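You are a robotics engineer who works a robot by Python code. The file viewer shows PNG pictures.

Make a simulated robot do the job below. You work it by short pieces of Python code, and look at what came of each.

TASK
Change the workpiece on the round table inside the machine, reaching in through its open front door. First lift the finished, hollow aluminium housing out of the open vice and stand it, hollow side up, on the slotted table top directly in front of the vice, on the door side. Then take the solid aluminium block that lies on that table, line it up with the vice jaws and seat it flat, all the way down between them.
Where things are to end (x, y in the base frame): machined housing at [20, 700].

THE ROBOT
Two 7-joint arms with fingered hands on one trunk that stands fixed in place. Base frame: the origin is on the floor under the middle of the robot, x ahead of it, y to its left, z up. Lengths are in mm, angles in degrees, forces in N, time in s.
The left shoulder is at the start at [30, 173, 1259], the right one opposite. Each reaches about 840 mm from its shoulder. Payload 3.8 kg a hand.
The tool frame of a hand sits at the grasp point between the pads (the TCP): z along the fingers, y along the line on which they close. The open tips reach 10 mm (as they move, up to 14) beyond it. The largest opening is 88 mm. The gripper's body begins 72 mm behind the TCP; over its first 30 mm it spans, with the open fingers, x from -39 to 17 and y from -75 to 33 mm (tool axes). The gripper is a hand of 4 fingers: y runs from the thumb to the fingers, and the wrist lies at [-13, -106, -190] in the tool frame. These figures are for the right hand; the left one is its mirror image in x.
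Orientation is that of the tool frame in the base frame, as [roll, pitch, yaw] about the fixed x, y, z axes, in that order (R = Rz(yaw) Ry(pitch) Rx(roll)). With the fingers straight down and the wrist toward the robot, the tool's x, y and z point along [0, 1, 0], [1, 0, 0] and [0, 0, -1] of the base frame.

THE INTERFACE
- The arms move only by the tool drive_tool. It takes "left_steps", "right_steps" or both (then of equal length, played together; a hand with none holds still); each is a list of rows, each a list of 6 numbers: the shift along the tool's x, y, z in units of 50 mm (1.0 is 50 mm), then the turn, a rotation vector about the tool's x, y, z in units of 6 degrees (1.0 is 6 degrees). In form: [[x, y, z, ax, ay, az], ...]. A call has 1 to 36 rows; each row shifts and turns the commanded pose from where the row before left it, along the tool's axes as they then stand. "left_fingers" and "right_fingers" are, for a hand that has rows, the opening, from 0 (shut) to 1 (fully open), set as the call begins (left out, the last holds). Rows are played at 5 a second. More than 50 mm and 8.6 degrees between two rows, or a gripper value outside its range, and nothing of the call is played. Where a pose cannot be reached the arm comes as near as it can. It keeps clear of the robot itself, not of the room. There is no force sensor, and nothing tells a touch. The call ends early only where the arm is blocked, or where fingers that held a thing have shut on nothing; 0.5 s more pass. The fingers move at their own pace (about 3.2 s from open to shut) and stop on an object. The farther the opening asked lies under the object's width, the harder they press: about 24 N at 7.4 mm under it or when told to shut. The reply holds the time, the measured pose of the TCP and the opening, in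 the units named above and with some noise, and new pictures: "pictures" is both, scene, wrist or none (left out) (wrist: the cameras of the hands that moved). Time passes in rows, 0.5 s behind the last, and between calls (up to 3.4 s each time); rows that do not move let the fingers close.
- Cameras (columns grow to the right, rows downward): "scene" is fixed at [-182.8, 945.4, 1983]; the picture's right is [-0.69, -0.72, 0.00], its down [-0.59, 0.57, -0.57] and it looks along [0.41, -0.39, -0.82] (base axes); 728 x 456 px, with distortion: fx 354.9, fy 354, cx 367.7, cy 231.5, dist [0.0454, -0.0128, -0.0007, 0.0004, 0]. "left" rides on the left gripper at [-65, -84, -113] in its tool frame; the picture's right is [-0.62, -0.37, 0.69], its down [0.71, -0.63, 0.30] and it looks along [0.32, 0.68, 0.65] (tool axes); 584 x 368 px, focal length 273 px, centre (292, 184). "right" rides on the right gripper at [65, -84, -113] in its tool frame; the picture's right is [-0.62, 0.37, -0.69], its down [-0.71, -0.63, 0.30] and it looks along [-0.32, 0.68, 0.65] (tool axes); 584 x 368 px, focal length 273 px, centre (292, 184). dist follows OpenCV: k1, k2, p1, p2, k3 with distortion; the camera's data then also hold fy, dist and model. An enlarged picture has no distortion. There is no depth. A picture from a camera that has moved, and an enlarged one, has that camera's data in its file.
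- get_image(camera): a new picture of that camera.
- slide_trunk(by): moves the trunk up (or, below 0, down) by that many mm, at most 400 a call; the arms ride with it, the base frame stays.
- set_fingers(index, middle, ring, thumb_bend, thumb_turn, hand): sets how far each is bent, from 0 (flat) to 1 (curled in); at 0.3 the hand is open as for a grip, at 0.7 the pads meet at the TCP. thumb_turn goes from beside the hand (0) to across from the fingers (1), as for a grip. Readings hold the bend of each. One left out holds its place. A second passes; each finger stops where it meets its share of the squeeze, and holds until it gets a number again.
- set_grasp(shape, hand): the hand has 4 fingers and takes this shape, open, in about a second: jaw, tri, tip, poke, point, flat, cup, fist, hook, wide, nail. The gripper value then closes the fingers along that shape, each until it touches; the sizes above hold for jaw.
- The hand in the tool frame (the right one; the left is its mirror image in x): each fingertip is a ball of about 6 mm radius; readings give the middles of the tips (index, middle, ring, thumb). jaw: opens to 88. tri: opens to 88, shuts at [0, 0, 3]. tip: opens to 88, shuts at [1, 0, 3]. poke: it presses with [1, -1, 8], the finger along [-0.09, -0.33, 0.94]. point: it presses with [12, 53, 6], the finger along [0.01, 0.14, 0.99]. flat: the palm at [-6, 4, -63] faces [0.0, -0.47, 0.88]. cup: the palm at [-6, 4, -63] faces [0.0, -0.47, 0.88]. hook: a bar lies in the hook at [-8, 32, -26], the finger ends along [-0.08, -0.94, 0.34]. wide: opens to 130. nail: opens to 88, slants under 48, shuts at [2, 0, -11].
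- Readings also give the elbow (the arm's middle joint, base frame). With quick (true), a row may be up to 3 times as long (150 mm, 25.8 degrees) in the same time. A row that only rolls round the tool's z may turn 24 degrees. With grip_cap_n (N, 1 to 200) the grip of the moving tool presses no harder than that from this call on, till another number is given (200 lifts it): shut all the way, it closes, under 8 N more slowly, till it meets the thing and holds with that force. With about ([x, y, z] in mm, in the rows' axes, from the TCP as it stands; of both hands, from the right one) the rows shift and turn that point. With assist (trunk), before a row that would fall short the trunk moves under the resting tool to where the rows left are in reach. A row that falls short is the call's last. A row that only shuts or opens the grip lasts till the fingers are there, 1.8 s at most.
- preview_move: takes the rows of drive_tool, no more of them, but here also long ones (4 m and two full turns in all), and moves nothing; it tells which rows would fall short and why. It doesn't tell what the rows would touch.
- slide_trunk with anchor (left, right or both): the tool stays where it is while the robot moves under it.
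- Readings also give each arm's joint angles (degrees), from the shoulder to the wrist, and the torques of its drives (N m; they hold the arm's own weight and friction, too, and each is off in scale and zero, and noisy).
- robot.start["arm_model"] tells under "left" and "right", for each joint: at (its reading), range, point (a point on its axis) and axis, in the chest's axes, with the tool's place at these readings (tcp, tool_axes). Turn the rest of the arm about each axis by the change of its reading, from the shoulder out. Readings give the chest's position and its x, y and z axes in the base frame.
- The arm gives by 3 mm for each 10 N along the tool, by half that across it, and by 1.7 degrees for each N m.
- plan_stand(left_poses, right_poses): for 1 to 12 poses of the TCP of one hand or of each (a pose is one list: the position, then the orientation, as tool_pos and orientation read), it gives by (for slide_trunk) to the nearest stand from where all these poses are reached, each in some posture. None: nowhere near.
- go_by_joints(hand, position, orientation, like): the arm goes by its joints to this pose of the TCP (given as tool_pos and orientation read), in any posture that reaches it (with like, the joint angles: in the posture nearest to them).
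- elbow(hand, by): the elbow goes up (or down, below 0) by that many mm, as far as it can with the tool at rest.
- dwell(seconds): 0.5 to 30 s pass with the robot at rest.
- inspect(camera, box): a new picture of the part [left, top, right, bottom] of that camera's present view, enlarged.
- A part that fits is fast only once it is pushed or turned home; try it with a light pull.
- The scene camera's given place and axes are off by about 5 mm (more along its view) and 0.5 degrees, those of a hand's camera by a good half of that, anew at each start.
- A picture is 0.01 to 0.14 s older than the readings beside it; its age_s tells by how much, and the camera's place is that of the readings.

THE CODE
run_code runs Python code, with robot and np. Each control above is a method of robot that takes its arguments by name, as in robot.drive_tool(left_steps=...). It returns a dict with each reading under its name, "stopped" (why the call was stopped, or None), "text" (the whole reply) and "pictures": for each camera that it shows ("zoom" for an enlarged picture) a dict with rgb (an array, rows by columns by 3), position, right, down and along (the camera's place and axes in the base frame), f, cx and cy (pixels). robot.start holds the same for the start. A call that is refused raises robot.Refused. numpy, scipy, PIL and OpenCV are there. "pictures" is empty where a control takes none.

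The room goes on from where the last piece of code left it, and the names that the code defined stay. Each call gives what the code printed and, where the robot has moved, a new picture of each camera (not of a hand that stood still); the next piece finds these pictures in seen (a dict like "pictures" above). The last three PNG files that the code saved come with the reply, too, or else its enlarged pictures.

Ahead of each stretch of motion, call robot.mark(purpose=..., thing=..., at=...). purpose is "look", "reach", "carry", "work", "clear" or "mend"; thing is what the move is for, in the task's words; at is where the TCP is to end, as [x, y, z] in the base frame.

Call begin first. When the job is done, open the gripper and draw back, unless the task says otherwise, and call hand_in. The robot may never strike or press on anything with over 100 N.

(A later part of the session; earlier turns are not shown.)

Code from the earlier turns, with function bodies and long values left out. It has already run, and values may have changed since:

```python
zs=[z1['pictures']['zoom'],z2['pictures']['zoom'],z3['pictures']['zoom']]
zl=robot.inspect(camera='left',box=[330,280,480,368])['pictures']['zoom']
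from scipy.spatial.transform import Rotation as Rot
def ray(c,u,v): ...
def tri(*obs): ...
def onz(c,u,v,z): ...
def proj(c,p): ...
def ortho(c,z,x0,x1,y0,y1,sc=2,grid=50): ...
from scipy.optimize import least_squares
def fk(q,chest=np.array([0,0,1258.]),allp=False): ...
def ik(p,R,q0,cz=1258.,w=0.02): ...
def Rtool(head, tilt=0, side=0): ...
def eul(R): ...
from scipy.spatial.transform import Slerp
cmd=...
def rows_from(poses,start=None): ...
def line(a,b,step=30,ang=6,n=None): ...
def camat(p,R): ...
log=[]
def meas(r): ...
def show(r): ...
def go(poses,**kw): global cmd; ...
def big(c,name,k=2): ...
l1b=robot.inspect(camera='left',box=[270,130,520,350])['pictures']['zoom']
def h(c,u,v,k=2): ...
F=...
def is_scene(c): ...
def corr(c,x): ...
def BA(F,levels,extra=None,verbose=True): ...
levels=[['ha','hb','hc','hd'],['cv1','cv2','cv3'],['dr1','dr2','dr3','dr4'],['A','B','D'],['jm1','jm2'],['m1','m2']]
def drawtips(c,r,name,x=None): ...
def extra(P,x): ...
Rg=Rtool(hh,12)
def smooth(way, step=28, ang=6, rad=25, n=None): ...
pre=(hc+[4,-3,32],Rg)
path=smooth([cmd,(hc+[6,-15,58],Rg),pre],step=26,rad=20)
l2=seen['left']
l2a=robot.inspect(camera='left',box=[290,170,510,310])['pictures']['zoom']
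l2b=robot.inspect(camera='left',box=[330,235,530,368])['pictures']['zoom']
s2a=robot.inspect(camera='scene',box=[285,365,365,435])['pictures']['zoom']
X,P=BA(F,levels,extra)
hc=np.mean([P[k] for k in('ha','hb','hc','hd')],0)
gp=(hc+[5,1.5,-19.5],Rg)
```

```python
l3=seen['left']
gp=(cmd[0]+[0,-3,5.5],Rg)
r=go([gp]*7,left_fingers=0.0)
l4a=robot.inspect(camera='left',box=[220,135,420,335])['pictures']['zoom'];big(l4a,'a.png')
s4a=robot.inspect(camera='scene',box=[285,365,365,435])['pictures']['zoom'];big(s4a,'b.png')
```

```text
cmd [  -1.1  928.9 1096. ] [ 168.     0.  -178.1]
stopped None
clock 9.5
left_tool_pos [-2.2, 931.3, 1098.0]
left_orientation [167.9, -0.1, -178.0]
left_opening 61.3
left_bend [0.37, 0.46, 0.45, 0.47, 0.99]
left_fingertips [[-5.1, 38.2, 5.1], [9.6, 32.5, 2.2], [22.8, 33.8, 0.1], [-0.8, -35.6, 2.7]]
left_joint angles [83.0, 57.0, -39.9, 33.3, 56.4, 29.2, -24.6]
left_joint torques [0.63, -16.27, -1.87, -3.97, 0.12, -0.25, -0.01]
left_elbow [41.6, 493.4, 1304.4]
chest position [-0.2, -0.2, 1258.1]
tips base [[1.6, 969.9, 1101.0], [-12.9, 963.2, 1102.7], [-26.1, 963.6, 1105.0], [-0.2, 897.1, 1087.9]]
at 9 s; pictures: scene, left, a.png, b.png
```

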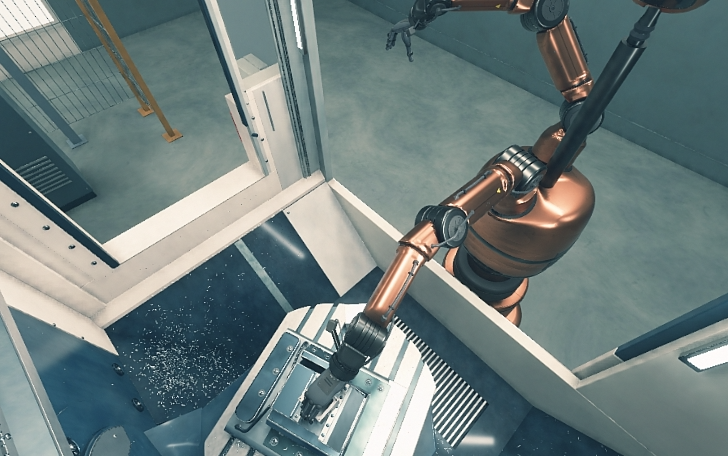

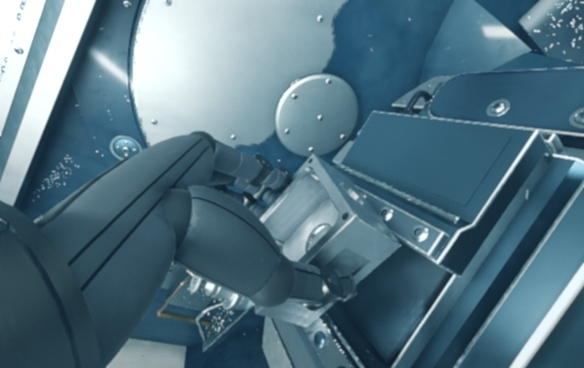

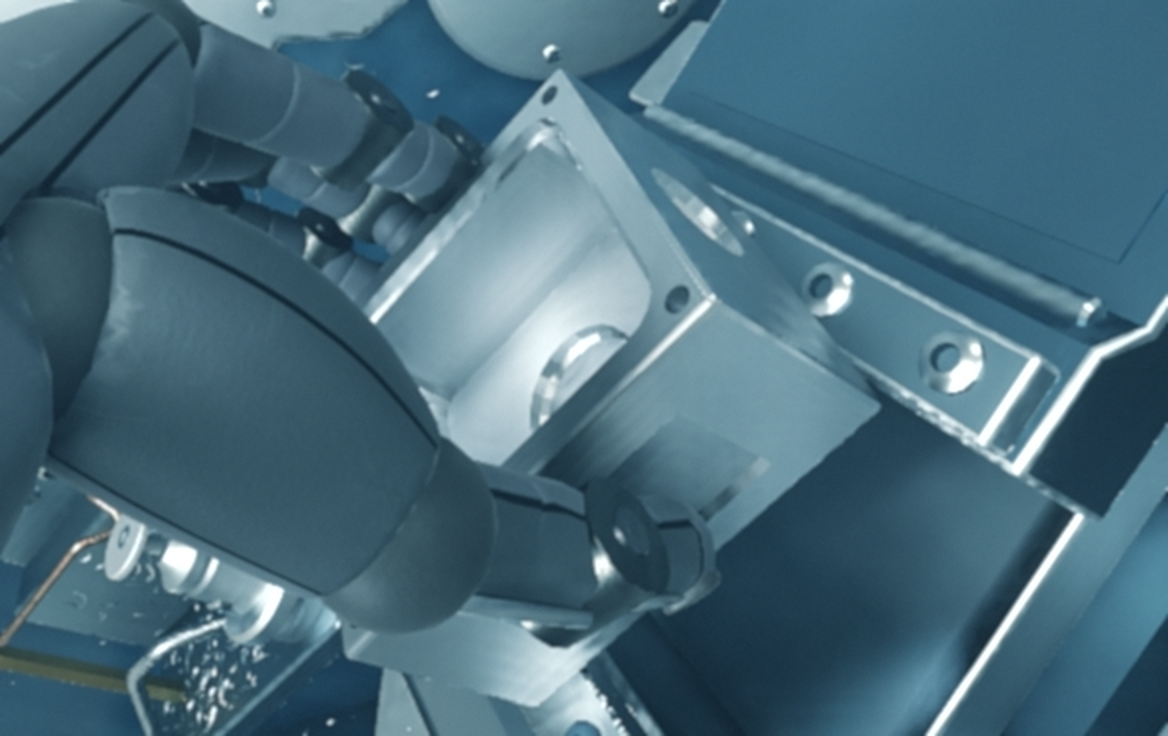

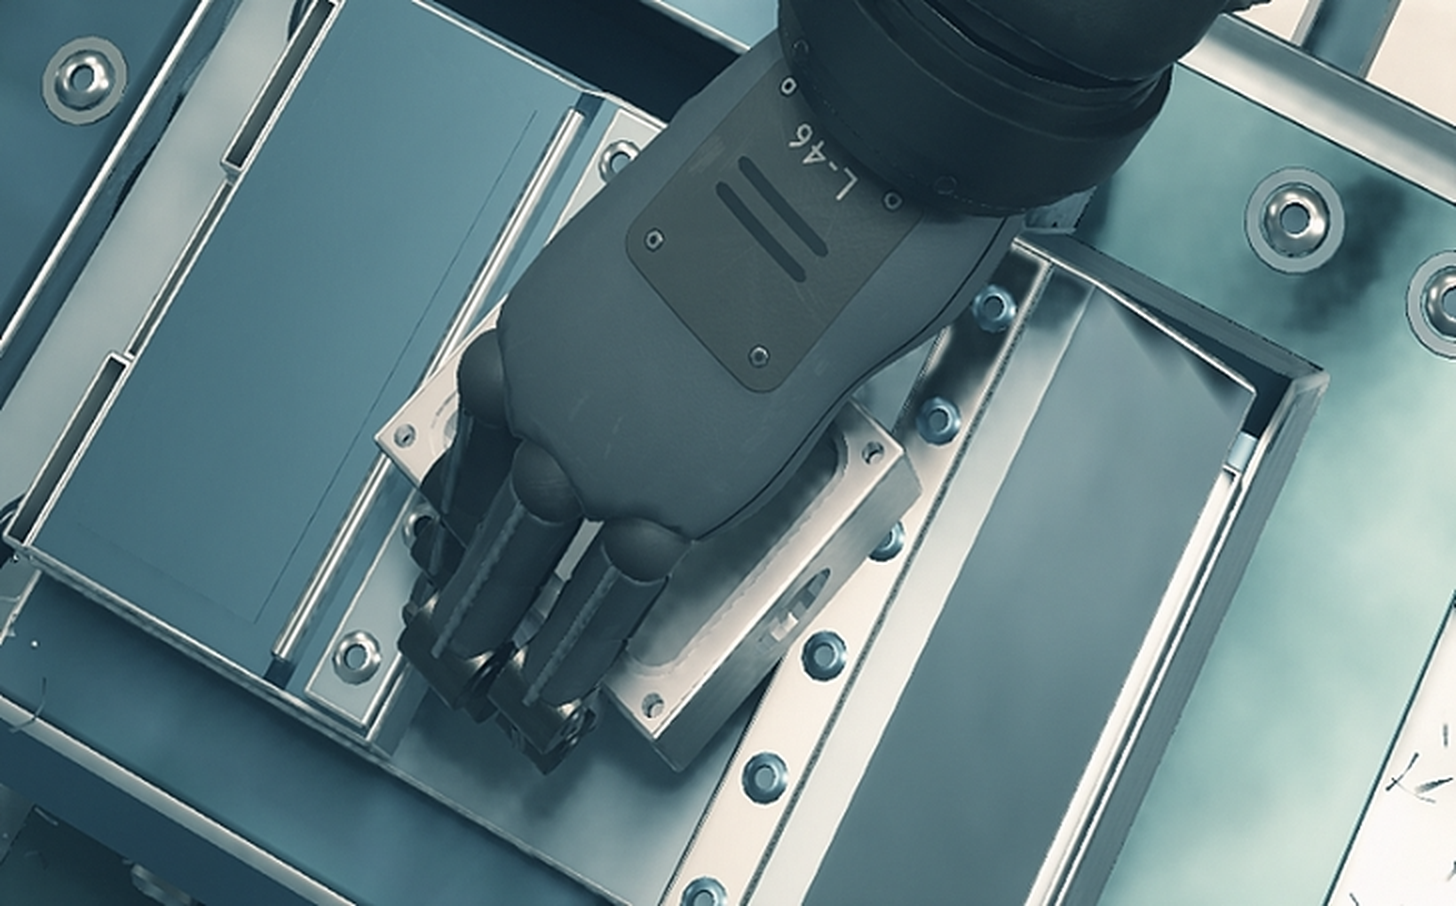

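```python
robot.mark(purpose='carry',thing='machined housing',at=[24,701,920])
up=(cmd[0]+[2,-25,48],Rg)
print(robot.preview_move(left_steps=rows_from([up,([24,710,1130],Rg),([24,700,918],Rg)]))['text'])
r=go(smooth([cmd,(cmd[0]+[0,-2,35],Rg),up],n=6,rad=12))
l5a=robot.inspect(camera='left',box=[220,135,420,335])['pictures']['zoom'];big(l5a,'a.png')
s5a=robot.inspect(camera='scene',box=[280,355,360,425])['pictures']['zoom'];big(s5a,'b.png')
```

```text
every row is in reach
left fingertips at the last pose, as now bent (base frame): [[27.0, 739.0, 921.0], [12.0, 733.0, 922.0], [-1.0, 733.0, 925.0], [25.0, 667.0, 908.0]]
cmd [9.000e-01 9.039e+02 1.144e+03] [ 168.     0.  -178.1]
stopped None
clock 11.2
left_tool_pos [-0.7, 903.8, 1143.5]
left_orientation [168.0, -0.2, -177.9]
left_opening 60.9
left_bend [0.38, 0.46, 0.45, 0.47, 0.99]
left_fingertips [[-5.5, 37.1, 5.4], [9.3, 33.0, 3.0], [23.2, 32.8, 0.1], [0.2, -35.0, 3.0]]
left_joint angles [78.2, 44.4, -36.8, 51.0, 56.5, 25.8, -33.7]
left_joint torques [-0.53, -18.14, -2.46, -5.44, 0.35, -0.84, 0.03]
left_elbow [63.0, 474.4, 1372.1]
chest position [-0.2, -0.1, 1258.1]
tips base [[3.4, 941.4, 1145.9], [-11.2, 936.3, 1147.5], [-25.0, 935.0, 1150.3], [0.3, 870.2, 1133.3]]
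at 11 s; pictures: scene, left, a.png, b.png
```

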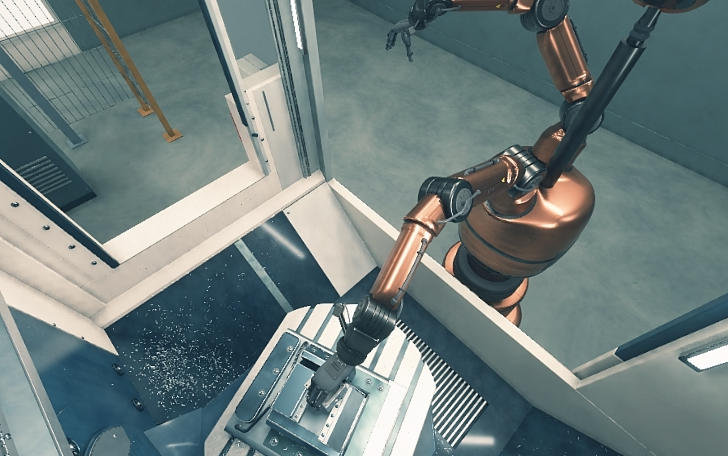

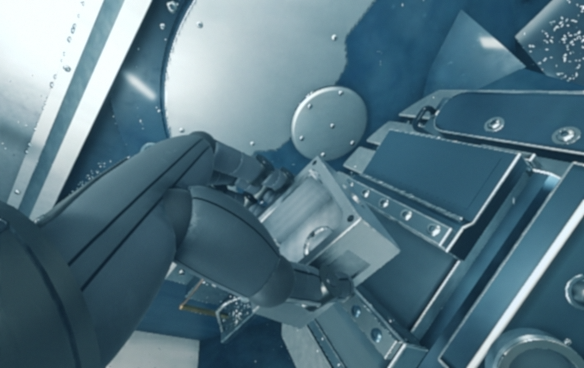

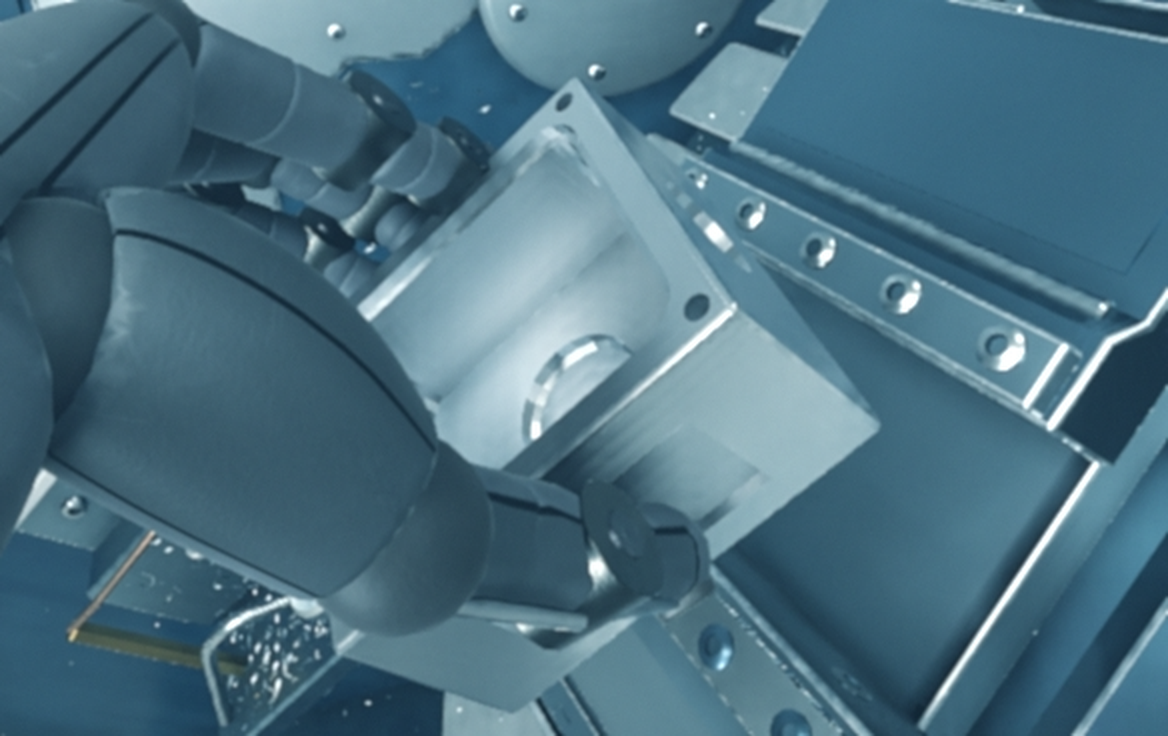

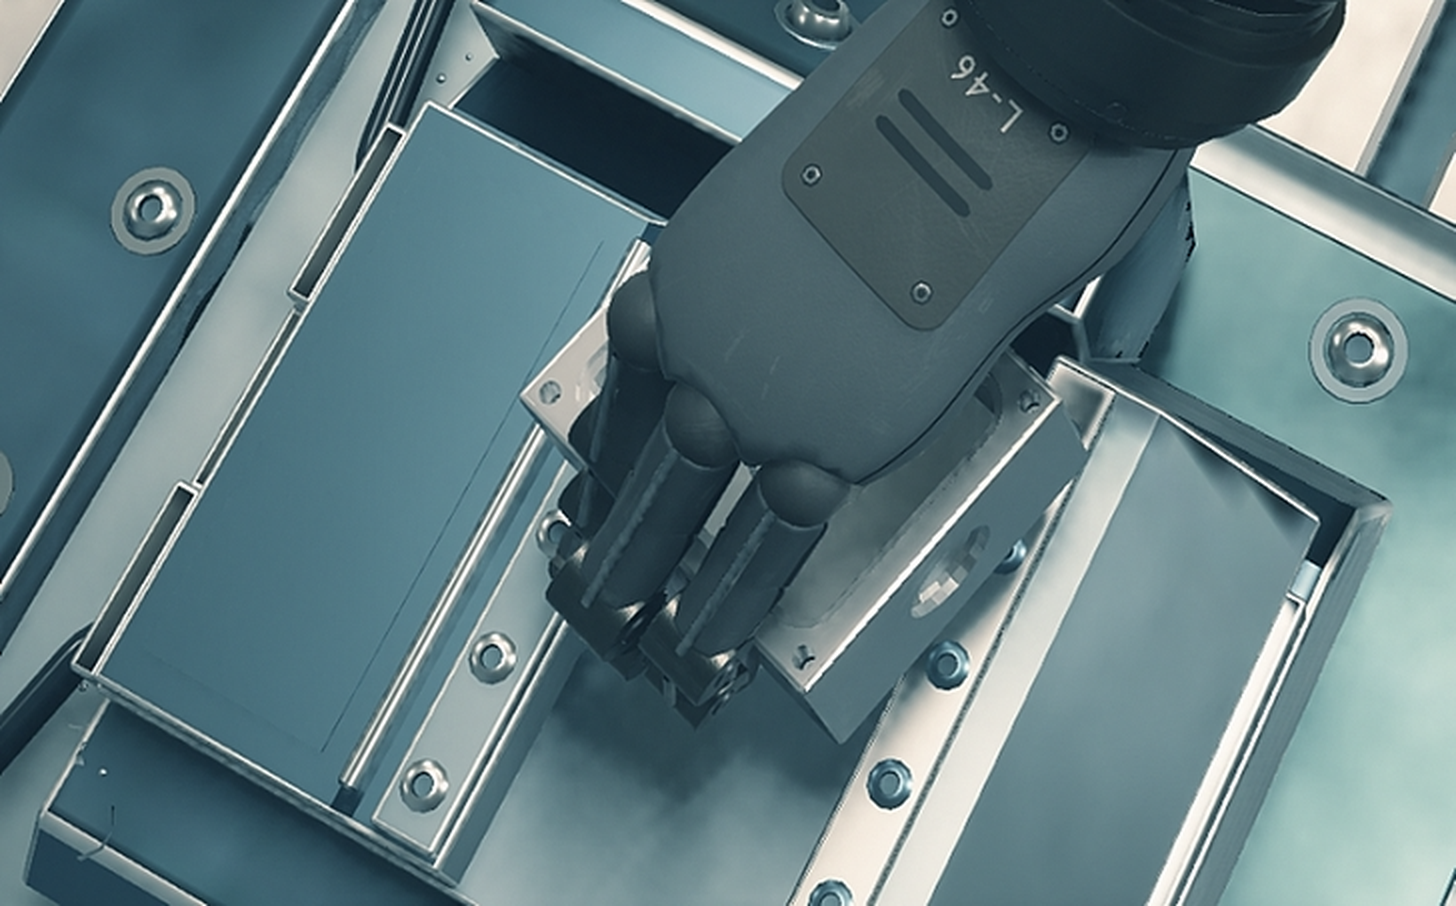

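```python
def fitpose(obs,p0,R0=np.eye(3)):
    cs=[corr(o[0],X) for _,o in obs]
    def f(x):
        R=Rot.from_rotvec(x[3:]).as_matrix()@R0
        return np.concatenate([proj(c,x[:3]+R@np.array(m,float))-o[1:] for c,(m,o) in zip(cs,obs)])
    r=least_squares(f,np.r_[p0,0,0,0]);R=Rot.from_rotvec(r.x[3:]).as_matrix()@R0
    print('fit',r.x[:3].round(1),eul(R).round(1),r.fun.round(1));return r.x[:3],R
a,b,c_=30.65,25.5,17.5
HM={'ha':(a,-b,c_),'hb':(-a,-b,c_),'hc':(-a,b,c_),'hd':(a,b,c_),'ba':(35,-30,-c_),'bb':(-35,-30,-c_),'bc':(-35,30,-c_)}
hp4=fitpose([(HM['ha'],h(l4a,678,298)),(HM['hd'],h(l4a,549,94)),(HM['ba'],h(l4a,880,407)),(HM['bb'],h(l4a,531,708)),(HM['hd'],h(s4a,404,435)),(HM['hb'],h(s4a,872,452)),(HM['hc'],h(s4a,653,705)),(HM['bc'],h(s4a,679,771))],hc)
hp=fitpose([(HM['ha'],h(l5a,696,307)),(HM['hd'],h(l5a,564,102)),(HM['ba'],h(l5a,880,427)),(HM['bb'],h(l5a,511,713)),(HM['hd'],h(s5a,549,392)),(HM['hb'],h(s5a,1029,400)),(HM['hc'],h(s5a,804,657)),(HM['bc'],h(s5a,841,742))],hc)
p,R=meas(log[-1]);rel=(R.T@(hp[0]-p),R.T@hp[1]);print(rel[0])
def ctri(*obs): return tri(*[(corr(o[0],X),o[1],o[2]) for o in obs])
print('front wall',ctri((zs[1],245,47),h(l1b,750,134)),ctri((zs[1],452,154),h(l1b,564,497)))
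print('dial',ctri((zs[1],428,106),h(l1b,669,463)))
for uv in [(249,126),(516,258)]: print('plate edge',onz(corr(zs[0],X),*uv,940))
```

```text
fit [  -5.5  929.2 1091. ] [-0.1  2.1  3.5] [-0.8 -0.4  0.6 -0.5  2.5 -1.5 -1.1  0.3  1.5 -0.8  0.4  1.   0.1 -0.5
  0.6  2.1]
fit [  -4.8  903.4 1137.4] [0.5 6.6 3.9] [-0.2  0.1 -2.2 -1.5  4.  -0.8 -1.2  5.3 -0.4 -0.2 -1.5  0.7 -0.8 -0.3
 -1.7  3.5]
[ 4.04078936 -1.49884863  5.88278028]
front wall (array([ 120. ,  881.9, 1050.3]), [0.9, 0.9]) (array([  -2.8,  837.2, 1049.8]), [0.0, 0.0])
dial (array([  27.4,  828.5, 1038.1]), [0.3, 0.3])
plate edge [241.6 872.8 940. ]
plate edge [-68.8 756.7 940. ]
at 11 s; pictures: none, as the robot has not moved
```

```python
def toolfor(pos,yaw,rel):
    Rt=Rot.from_euler('z',yaw,degrees=True).as_matrix()@rel[1].T
    return np.array(pos,float)-Rt@rel[0],Rt
tp=toolfor([20,700,897+17.5+22],3,rel)
sl=Slerp([0,1],Rot.from_matrix([cmd[1],tp[1]]))
path=smooth([cmd,([13,780,1135],sl(.35).as_matrix()),([22,708,1050],sl(.8).as_matrix()),tp],step=28,rad=40)
print(np.array([p for p,_ in path]).round())
print(robot.preview_move(left_steps=rows_from(path))['text'])
r=go(path)
l6=robot.get_image(camera='left')['pictures']['left']
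l6a=robot.inspect(camera='left',box=[220,135,420,335])['pictures']['zoom'];big(l6a,'a.png')
s6a=robot.inspect(camera='scene',box=[340,310,420,380])['pictures']['zoom'];big(s6a,'b.png')
sv=robot.inspect(camera='scene',box=[283,362,363,446])['pictures']['zoom'];big(sv,'c.png')
```

```text
[[   2.  892. 1143.]
 [   4.  870. 1142.]
 [   7.  844. 1140.]
 [   9.  818. 1138.]
 [  12.  794. 1132.]
 [  14.  773. 1121.]
 [  16.  754. 1105.]
 [  18.  737. 1085.]
 [  20.  722. 1064.]
 [  22.  712. 1042.]
 [  22.  706. 1017.]
 [  23.  704.  991.]
 [  23.  702.  965.]
 [  23.  701.  950.]
 [  23.  700.  943.]]
every row is in reach
left fingertips at the last pose, as now bent (base frame): [[26.0, 738.0, 945.0], [12.0, 733.0, 946.0], [-2.0, 732.0, 947.0], [24.0, 667.0, 933.0]]
cmd [ 23.3 700.3 943. ] [ 168.3    6.4 -178.8]
stopped None
clock 14.7
left_tool_pos [21.6, 700.3, 941.9]
left_orientation [168.3, 6.4, -179.1]
left_opening 60.9
left_bend [0.38, 0.46, 0.45, 0.47, 0.99]
left_fingertips [[-3.7, 37.6, 4.4], [9.3, 33.0, 3.0], [23.2, 32.8, 0.1], [0.2, -35.0, 3.0]]
left_joint angles [69.6, 44.9, -33.0, 109.8, 158.8, 44.8, -138.9]
left_joint torques [-0.24, -14.13, -2.84, -2.59, 0.43, 0.71, 0.12]
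left_elbow [98.2, 468.6, 1373.4]
chest position [0.0, 0.0, 1258.2]
tips base [[24.3, 738.1, 945.6], [11.4, 733.1, 944.6], [-2.7, 732.1, 945.8], [23.0, 666.7, 931.9]]
at 15 s; pictures: scene, left, a.png, b.png, c.png
```

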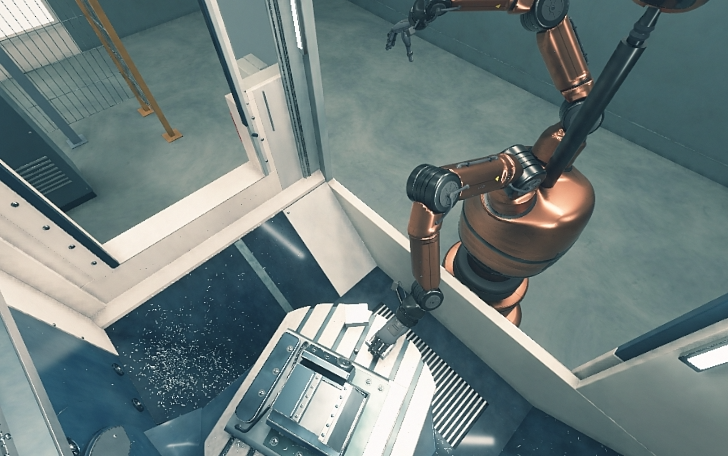

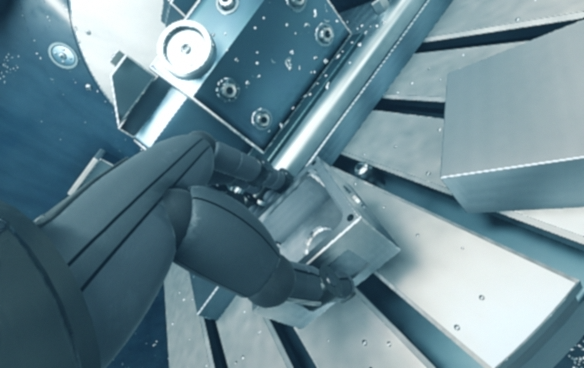

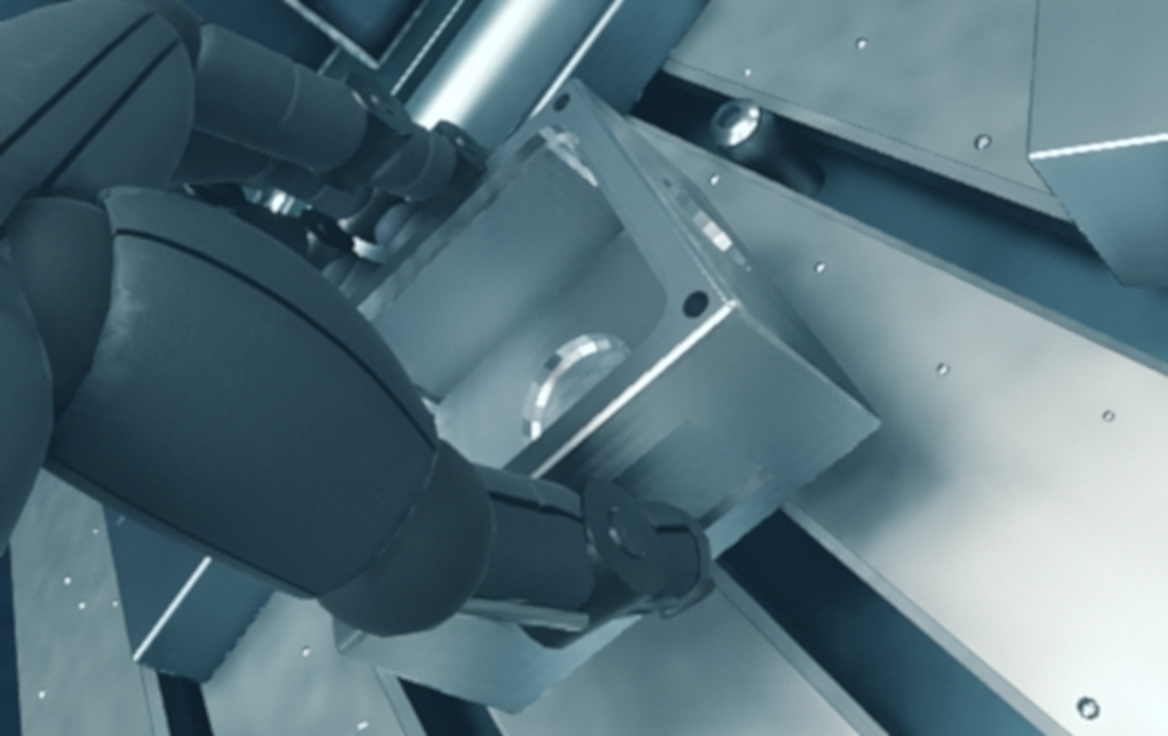

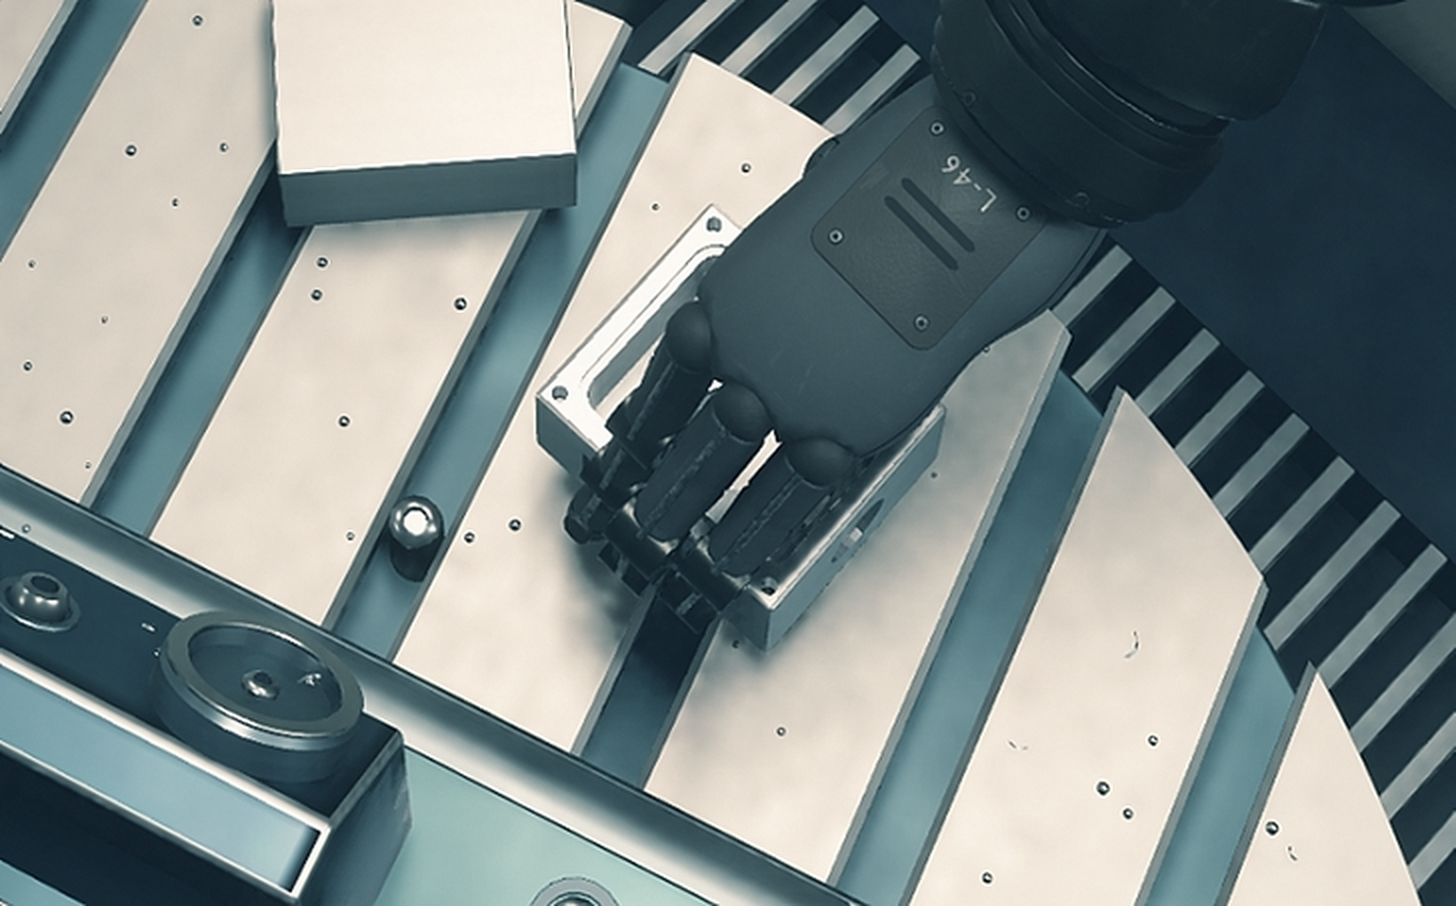

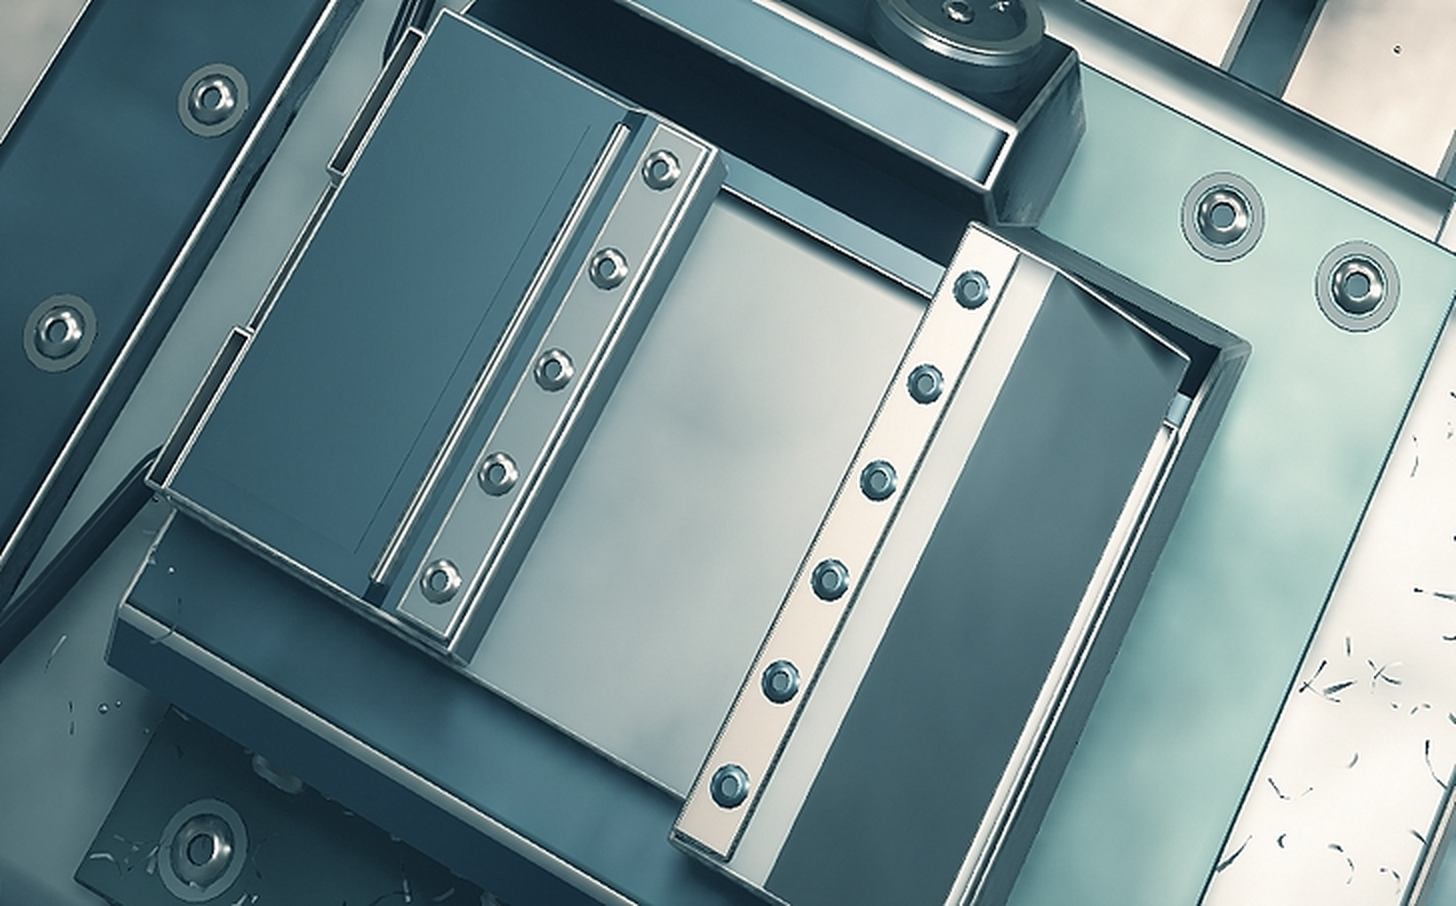

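```python
F['dr1'].append(h(l6a,748,72));F['dr2'].append(h(l6a,714,180))
F['dr5']=[h(s6a,515,524),h(l6a,820,267)];F['dr6']=[h(s6a,344,421),h(l6a,861,44)];F['dr7']=[h(s6a,460,303),h(l6a,982,142)];F['dr8']=[h(s6a,655,206),h(l6a,1108,415)]
F['C']=[h(s6a,576,152),h(l6a,1030,158)]
F['jp1']+= [h(l4a,944,358),h(l5a,997,346)];F['jm2'].append(h(l5a,713,646))
F['jp2']=[h(sv,607,268),h(l5a,897,292),h(l4a,821,286),h(l2a,733,341)];F['jp3']=[h(sv,553,369),h(l5a,815,249)];F['jp4']=[h(sv,497,473),h(l5a,747,212)]
levels=[['ha','hb','hc','hd'],['cv1','cv2','cv3'],['dr%d'%i for i in range(1,9)],['A','B','C','D'],['jm1','jm2','jp1','jp2','jp3','jp4'],['m1','m2']]
X,P=BA(F,levels,extra)
hp=fitpose([(HM['ha'],h(l6a,695,304)),(HM['hd'],h(l6a,562,101)),(HM['ba'],h(l6a,880,425)),(HM['bb'],h(l6a,514,713)),(HM['hd'],h(s6a,559,393)),(HM['ha'],h(s6a,714,224)),(HM['hc'],h(s6a,768,585)),(HM['bc'],h(s6a,768,653))],hc)
l6b=robot.inspect(camera='left',box=[400,10,584,230])['pictures']['zoom'];big(l6b,'a.png')
sb=robot.inspect(camera='scene',box=[325,295,390,335])['pictures']['zoom'];big(sb,'b.png')
```

```text
cost 779.677423902853 102 [ 2.64 -3.58  7.48 -1.05 -0.32 -0.05 -1.81  4.22  4.97 -0.26  0.13 -0.45] [1.52 1.99 1.95 0.1  0.07 0.12 0.57 0.51 0.67 0.06 0.05 0.06]
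ha [  23.6  908.2 1109.2] [0.5 0.5 0.9] [0.5, 0.2, 0.4]
hb [ -37.6  905.8 1109.4] [0.5 0.5 0.9] [1.2, 1.9]
hc [ -39.8  957.  1109.4] [0.6 0.6 0.9] [0.8, 1.1, 0.3]
hd [  21.5  959.1 1109. ] [0.5 0.6 0.9] [1.7, 0.8, 1.6]
jp1 [  38.6  903.5 1073.4] [0.4 0.5 0.9] [0.5, 0.5, 2.7, 3.6, 0.2]
jm2 [ -34.3  891.  1073.8] [0.5 0.5 0.9] [2.5, 1.4, 2.2, 0.7]
jm1 [ -26.8  870.8 1073.6] [0.5 0.5 0.9] [0.9, 0.6]
ball [ 59.9 763.7 893.4] [0.5 0.5 1.6] [0.2, 0.1]
cv1 [179.7 906.  958.3] [0.5 0.8 1.4] [1.0, 0.4]
cv2 [156.9 969.4 958.3] [0.6 0.9 1.4] [0.5, 0.3]
cv3 [ 138.2 1027.5  958.3] [0.6 0.9 1.4] [0.4, 0.2, 0.2]
bb [-34.8 804.2 942.1] [0.6 0.5 1.5] [0.2, 0.1]
dr1 [ 68.9 777.6 888.2] [0.4 0.5 0.9] [4.2, 0.6, 5.6]
dr2 [ 49.3 757.9 888.2] [0.4 0.4 0.9] [4.1, 0.7, 5.6]
A [178.3 700.5 926.3] [0.5 0.6 1. ] [2.1, 1.9]
B [135.  646.4 926.2] [0.4 0.5 1. ] [2.2, 1.7]
D [133.6 737.8 926.3] [0.5 0.5 1. ] [0.3, 0.2]
dr3 [187.2 720.2 887.8] [0.5 0.6 0.9] [1.5, 1.4]
dr4 [173.5 753.3 887.8] [0.5 0.6 0.9] [1.3, 1.3]
hbb [ -42.6  902.1 1074.4] [0.6 0.5 1. ] [0.0, 0.0]
jpc [  35.5  893.4 1072. ] [0.4 0.5 1. ] [0.9, 0.6, 0.2]
m1 [403.3 566.1 397.5] [3.8 1.8 9.9] [0.7, 0.5]
m2 [403.4 324.6 397.4] [3.8 2.5 9.9] [1.0, 0.5]
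m3 [740.8 570.1 758.8] [6.2 1.9 7. ] [0.3, 0.2]
m4 [730.8 553.5 740.8] [6.3 1.9 7.3] [0.5, 0.4]
dr5 [ 51.2 737.9 885.6] [0.5 0.5 0.9] [22.0, 24.2]
dr6 [ 89.7 761.4 888.2] [0.5 0.6 0.9] [4.1, 5.0]
dr7 [ 91.2 723.  888.2] [0.5 0.5 0.9] [4.5, 3.9]
dr8 [ 75.7 672.8 888. ] [0.4 0.5 0.9] [3.8, 1.9]
C [ 89.4 685.7 926.5] [0.4 0.6 1. ] [1.7, 1.1]
jp2 [  30.9  924.6 1073.4] [0.5 0.6 0.9] [0.7, 0.7, 3.2, 2.2]
jp3 [  23.3  945.5 1073.5] [0.5 0.6 0.9] [0.7, 1.0]
jp4 [  15.6  966.6 1073.5] [0.6 0.7 0.9] [0.6, 1.0]
fit [ 17.1 703.1 933.1] [-0.7  0.1  3.3] [-0.  -0.5  1.3  1.3  1.1 -2.  -1.3 -0.5  1.8 -0.6  1.4  0.6  0.8  0.1
 -0.4  0.8]
at 15 s; pictures: a.png, b.png
```

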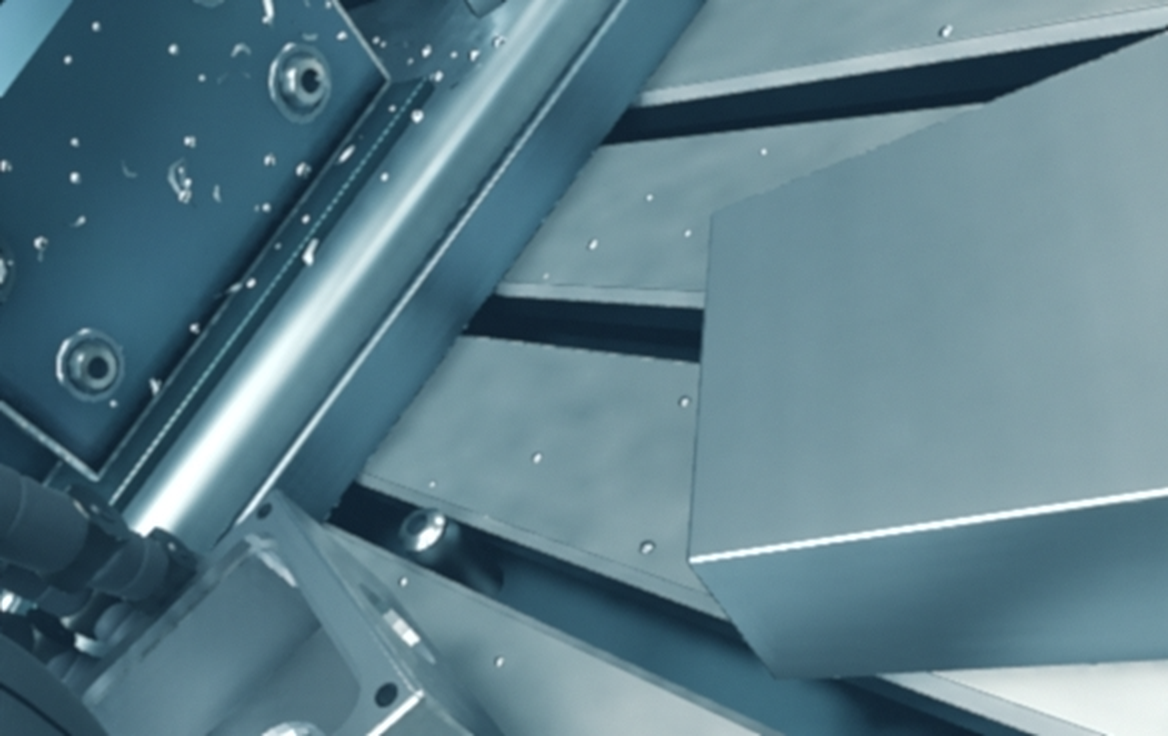

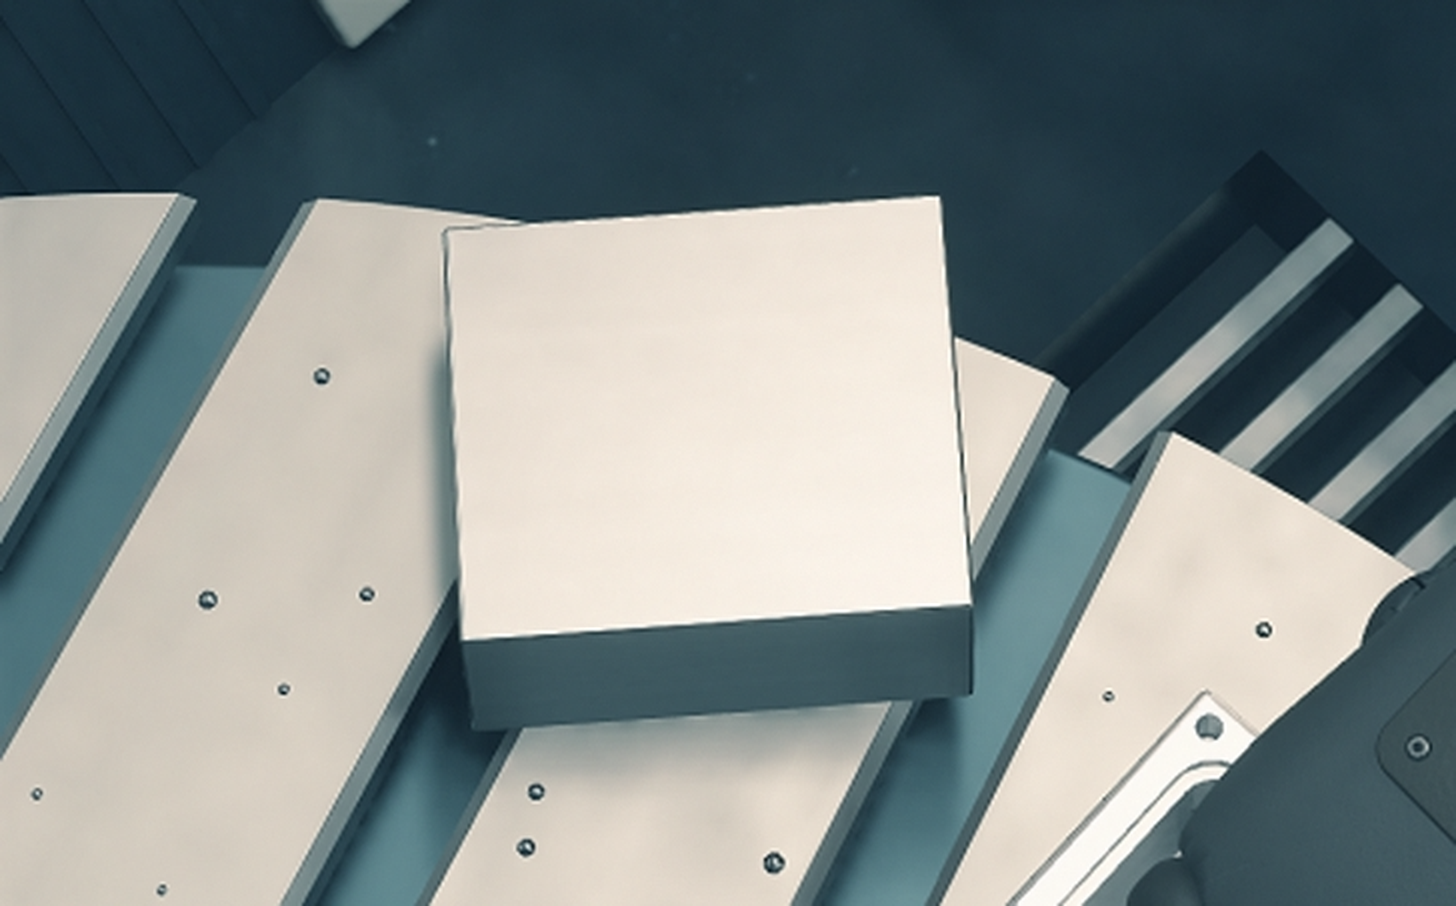

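```python
F.pop('dr5');levels[2].remove('dr5')
F['A']=[h(sb,444,231),(zl,197,194)];F['B']=[h(sb,941,196),(zl,355,224)];F['D']=[h(sb,462,640),(zl,193,340),h(l6b,711,214)];F['C']=[h(sb,972,604),h(l6b,690,561)]
F['Cb']=[h(sb,972,693),h(l6b,777,678)]
X,P=BA(F,levels,extra)
hp=fitpose([(HM['ha'],h(l6a,695,304)),(HM['hd'],h(l6a,562,101)),(HM['ba'],h(l6a,880,425)),(HM['bb'],h(l6a,514,713)),(HM['hd'],h(s6a,559,393)),(HM['ha'],h(s6a,714,224)),(HM['hc'],h(s6a,768,585)),(HM['bc'],h(s6a,768,653))],hc)
```

```text
cost 76.62636695972779 103 [ 1.74 -2.94  3.98 -0.93 -0.2  -0.09 -2.35  4.68  4.73 -0.31  0.18 -0.38] [1.51 1.99 1.76 0.1  0.07 0.11 0.56 0.49 0.63 0.05 0.05 0.05]
ha [  22.9  907.8 1109.1] [0.4 0.5 0.9] [0.3, 0.3, 0.3]
hb [ -38.5  905.5 1109.3] [0.5 0.5 0.9] [1.3, 2.0]
hc [ -40.6  956.8 1109.3] [0.5 0.6 0.9] [0.8, 0.9, 0.4]
hd [  20.8  958.9 1108.9] [0.5 0.6 0.9] [1.8, 1.0, 1.5]
jp1 [  38.   903.1 1073.4] [0.4 0.5 0.9] [0.6, 0.8, 2.5, 3.2, 0.2]
jm2 [ -35.1  890.6 1073.8] [0.5 0.4 0.9] [2.6, 1.4, 2.2, 0.8]
jm1 [ -27.7  870.3 1073.6] [0.5 0.5 0.9] [0.9, 0.6]
ball [ 59.  762.6 894.8] [0.4 0.4 1.6] [0.0, 0.0]
cv1 [179.  905.2 958.2] [0.5 0.7 1.3] [0.5, 0.2]
cv2 [156.3 968.6 958.2] [0.6 0.8 1.3] [0.3, 0.2]
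cv3 [ 137.6 1026.8  958.1] [0.5 0.9 1.3] [0.3, 0.1, 0.2]
bb [-35.6 803.3 942.6] [0.5 0.5 1.5] [0.1, 0.1]
dr1 [ 67.9 775.6 892.9] [0.4 0.4 0.9] [0.8, 0.5, 0.7]
dr2 [ 48.5 756.  892.9] [0.4 0.4 0.9] [0.7, 0.4, 0.5]
A [177.2 700.2 928.8] [0.4 0.5 0.9] [1.7, 2.4]
B [133.7 646.3 928.7] [0.4 0.4 0.9] [1.1, 1.4]
D [132.4 737.5 928.9] [0.4 0.5 0.9] [0.7, 0.4, 0.5]
dr3 [185.3 719.2 892.9] [0.5 0.6 0.9] [0.9, 0.7]
dr4 [171.6 752.3 892.9] [0.5 0.6 0.9] [0.5, 0.4]
hbb [ -43.5  901.7 1074.3] [0.5 0.5 1. ] [0.1, 0.1]
jpc [  34.8  892.9 1072. ] [0.4 0.5 1. ] [0.7, 0.4, 0.2]
m1 [396.6 565.9 413.2] [3.7 1.8 9.6] [0.7, 0.5]
m2 [396.6 327.6 413.2] [3.7 2.4 9.6] [1.0, 0.5]
m3 [737.  569.7 762.5] [6.1 1.9 6.9] [0.7, 0.6]
m4 [726.6 553.3 744.9] [6.2 1.9 7.2] [0.0, 0.0]
dr6 [ 88.5 758.8 892.9] [0.5 0.6 0.9] [0.2, 0.2]
dr7 [ 90.  720.3 892.9] [0.4 0.5 0.9] [0.1, 0.1]
dr8 [ 74.8 670.4 892.9] [0.4 0.4 0.9] [0.5, 0.3]
C [ 88.4 684.  928.8] [0.3 0.4 0.9] [1.2, 0.4]
jp2 [  30.3  924.2 1073.4] [0.4 0.5 0.9] [0.7, 0.7, 3.0, 2.0]
jp3 [  22.6  945.1 1073.4] [0.5 0.6 0.9] [0.8, 1.1]
jp4 [  14.9  966.2 1073.4] [0.5 0.6 0.9] [0.7, 1.2]
Cb [ 88.4 684.1 892.8] [0.3 0.4 1. ] [1.5, 0.6]
fit [ 16.4 702.1 933.7] [-0.5  0.1  3.4] [-0.  -0.1  0.3  1.1  1.3 -1.8 -1.5  0.8  1.1 -0.5  0.4  0.9  0.1 -0.3
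 -1.4  0.7]
at 15 s; pictures: none, as the robot has not moved
```

```python
def cz(c,u,v,z): return onz(corr(c,X),u,v,z)
jb=np.array([cz(*h(sv,*uv),1073.5) for uv in [(661,169),(607,268),(553,369),(497,473),(439,580)]])
jm=np.array([cz(*h(sv,*uv),1073.5) for uv in [(971,289),(926,383),(879,480),(830,579),(780,680),(729,786)]])
d=jb[-1]-jb[0]+jm[-1]-jm[0];vh=np.degrees(np.arctan2(d[1],d[0]));ev=d/np.linalg.norm(d);eu=np.array([ev[1],-ev[0],0]);print('vice heading',vh)
print(jb@eu,jb@ev,jm@eu,jm@ev)
for n,uv,z in [('m edge',(973,221),1072),('m edge',(669,835),1072),('p top',(711,150),1072),('p top',(447,641),1072),('p step',(722,152),1068),('p step',(455,657),1068),('floor',(722,187),1052),('floor',(470,664),1052),('floor',(688,797),1052),('floor',(929,297),1052)]:
    q=cz(*h(sv,*uv),z);print(n,q,(q@eu).round(1),(q@ev).round(1))
print('floor corner',ctri(h(sv,728,171),h(l2b,946,301),h(l4a,1103,519),h(l5a,1112,464)))
print('step corner',ctri(h(sv,721,152),h(l2b,855,247),h(l4a,1016,472),h(l5a,1050,428)))
dn=(cmd[0]+[3,-1.5,-24],cmd[1])
bc=np.mean([P[k] for k in 'ABCD'],0);d=P['A']-P['B']+P['D']-P['C'];bh=np.degrees(np.arctan2(d[1],d[0]));print(bc,bh)
for t in (8,10,12):
  Rb=Rtool(bh,t)
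  print(robot.preview_move(left_steps=rows_from([dn,(dn[0]+[0,0,50],dn[1]),(bc+[0,0,40],Rb),(bc+[0,0,-15],Rb),(bc+[-30,30,200],Rtool(70,t)),([-10,932,1130],Rtool(vh,t)),([-10,932,1072],Rtool(vh,t))]))['text'])
```

```text
vice heading 110.10672998466865
[346.08320475 346.26869624 346.12886895 346.15170105 346.20891015] [835.12458076 857.73908038 880.04671244 902.50777828 925.06274951] [273.48733048 273.36090353 273.20932518 273.37384    273.50397782
 273.36162508] [826.77179443 847.37067829 868.19174992 889.00359595 909.72153658
 930.85870138]
m edge [ -17.1  860.7 1072. ] 279.8 814.1
m edge [ -61.4  982.4 1072. ] 280.1 943.6
p top [  33.7  892.7 1072. ] 338.5 826.7
p top [  -2.7  993.5 1072. ] 339.0 933.9
p step [  32.7  891.  1068. ] 337.0 825.5
p step [  -5.4  994.3 1068. ] 336.7 935.6
floor [  30.7  894.8 1052. ] 336.4 829.7
floor [  -5.6  993.8 1052. ] 336.4 935.2
floor [ -56.2  976.1 1052. ] 282.8 935.9
floor [ -18.5  876.5 1052. ] 283.9 829.4
floor corner (array([  35. ,  891.3, 1041.3]), [0.2, 0.2, 0.9, 0.8])
step corner (array([  34.4,  891.3, 1063.6]), [0.7, 0.5, 0.6, 0.7])
[132.9188681  691.98097481 928.81061983] 50.84157902858021
left hand would fall short: row 6, 7 (row 6: the arm is stretched; short by 11.0 mm and 2.0 degrees; no clear posture reaches the last pose from here; it does with the tool turned by [28.0, 10.0, 0.0] degrees about the base axes; with assist the robot looks for a place from which the rows are in reach)
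left fingertips at the last pose, as now bent (base frame): [[-20.0, 969.0, 1072.0], [-31.0, 960.0, 1074.0], [-44.0, 955.0, 1077.0], [1.0, 900.0, 1064.0]]
left hand would fall short: row 6 (row 6: the arm is stretched; short by 5.0 mm and 1.0 degrees; another posture of the arm reaches the last pose; with assist the robot looks for a place from which the rows are in reach)
left fingertips at the last pose, as now bent (base frame): [[-20.0, 968.0, 1074.0], [-31.0, 960.0, 1075.0], [-44.0, 955.0, 1078.0], [1.0, 900.0, 1063.0]]
every row is in reach
left fingertips at the last pose, as now bent (base frame): [[-20.0, 968.0, 1075.0], [-31.0, 960.0, 1076.0], [-44.0, 954.0, 1079.0], [1.0, 901.0, 1062.0]]
at 15 s; pictures: scene
```

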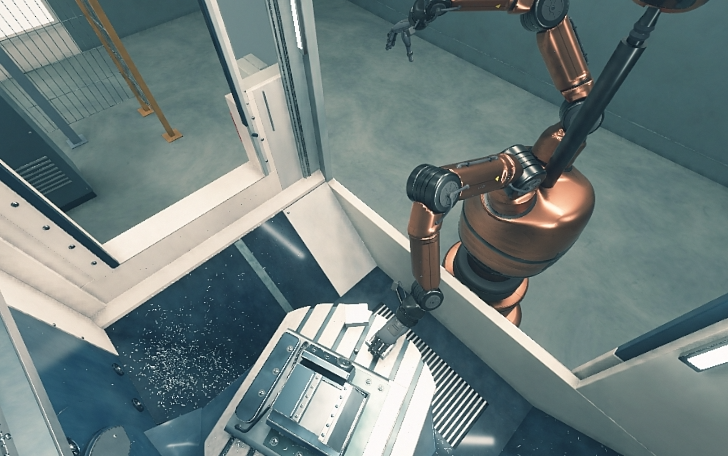

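```python
c0_=cmd[0].copy()
path=[(c0_+np.array([3.5,-1.5,-24.3])*f,cmd[1]) for f in (.25,.55,.8,.93,1)]
r=go(path)
l7a=robot.inspect(camera='left',box=[220,135,420,335])['pictures']['zoom'];big(l7a,'a.png')
s7a=robot.inspect(camera='scene',box=[340,310,420,380])['pictures']['zoom'];big(s7a,'b.png')
```

```text
cmd [ 26.8 698.8 918.7] [ 168.3    6.4 -178.8]
stopped None
clock 16.0
left_tool_pos [26.2, 700.3, 919.5]
left_orientation [167.9, 6.4, -179.0]
left_opening 60.6
left_bend [0.38, 0.46, 0.45, 0.47, 0.99]
left_fingertips [[-4.1, 37.8, 5.2], [9.3, 33.0, 3.0], [23.2, 32.8, 0.1], [0.2, -35.0, 3.0]]
left_joint angles [69.3, 49.0, -32.8, 107.8, 161.4, 46.5, -139.1]
left_joint torques [0.04, -11.6, -3.01, -0.58, 0.24, -0.05, -0.04]
left_elbow [104.7, 475.5, 1350.7]
chest position [-0.1, -0.7, 1258.2]
tips base [[29.3, 738.4, 922.8], [15.9, 733.0, 922.4], [1.8, 732.0, 923.6], [27.7, 666.7, 909.3]]
at 16 s; pictures: scene, left, a.png, b.png
```

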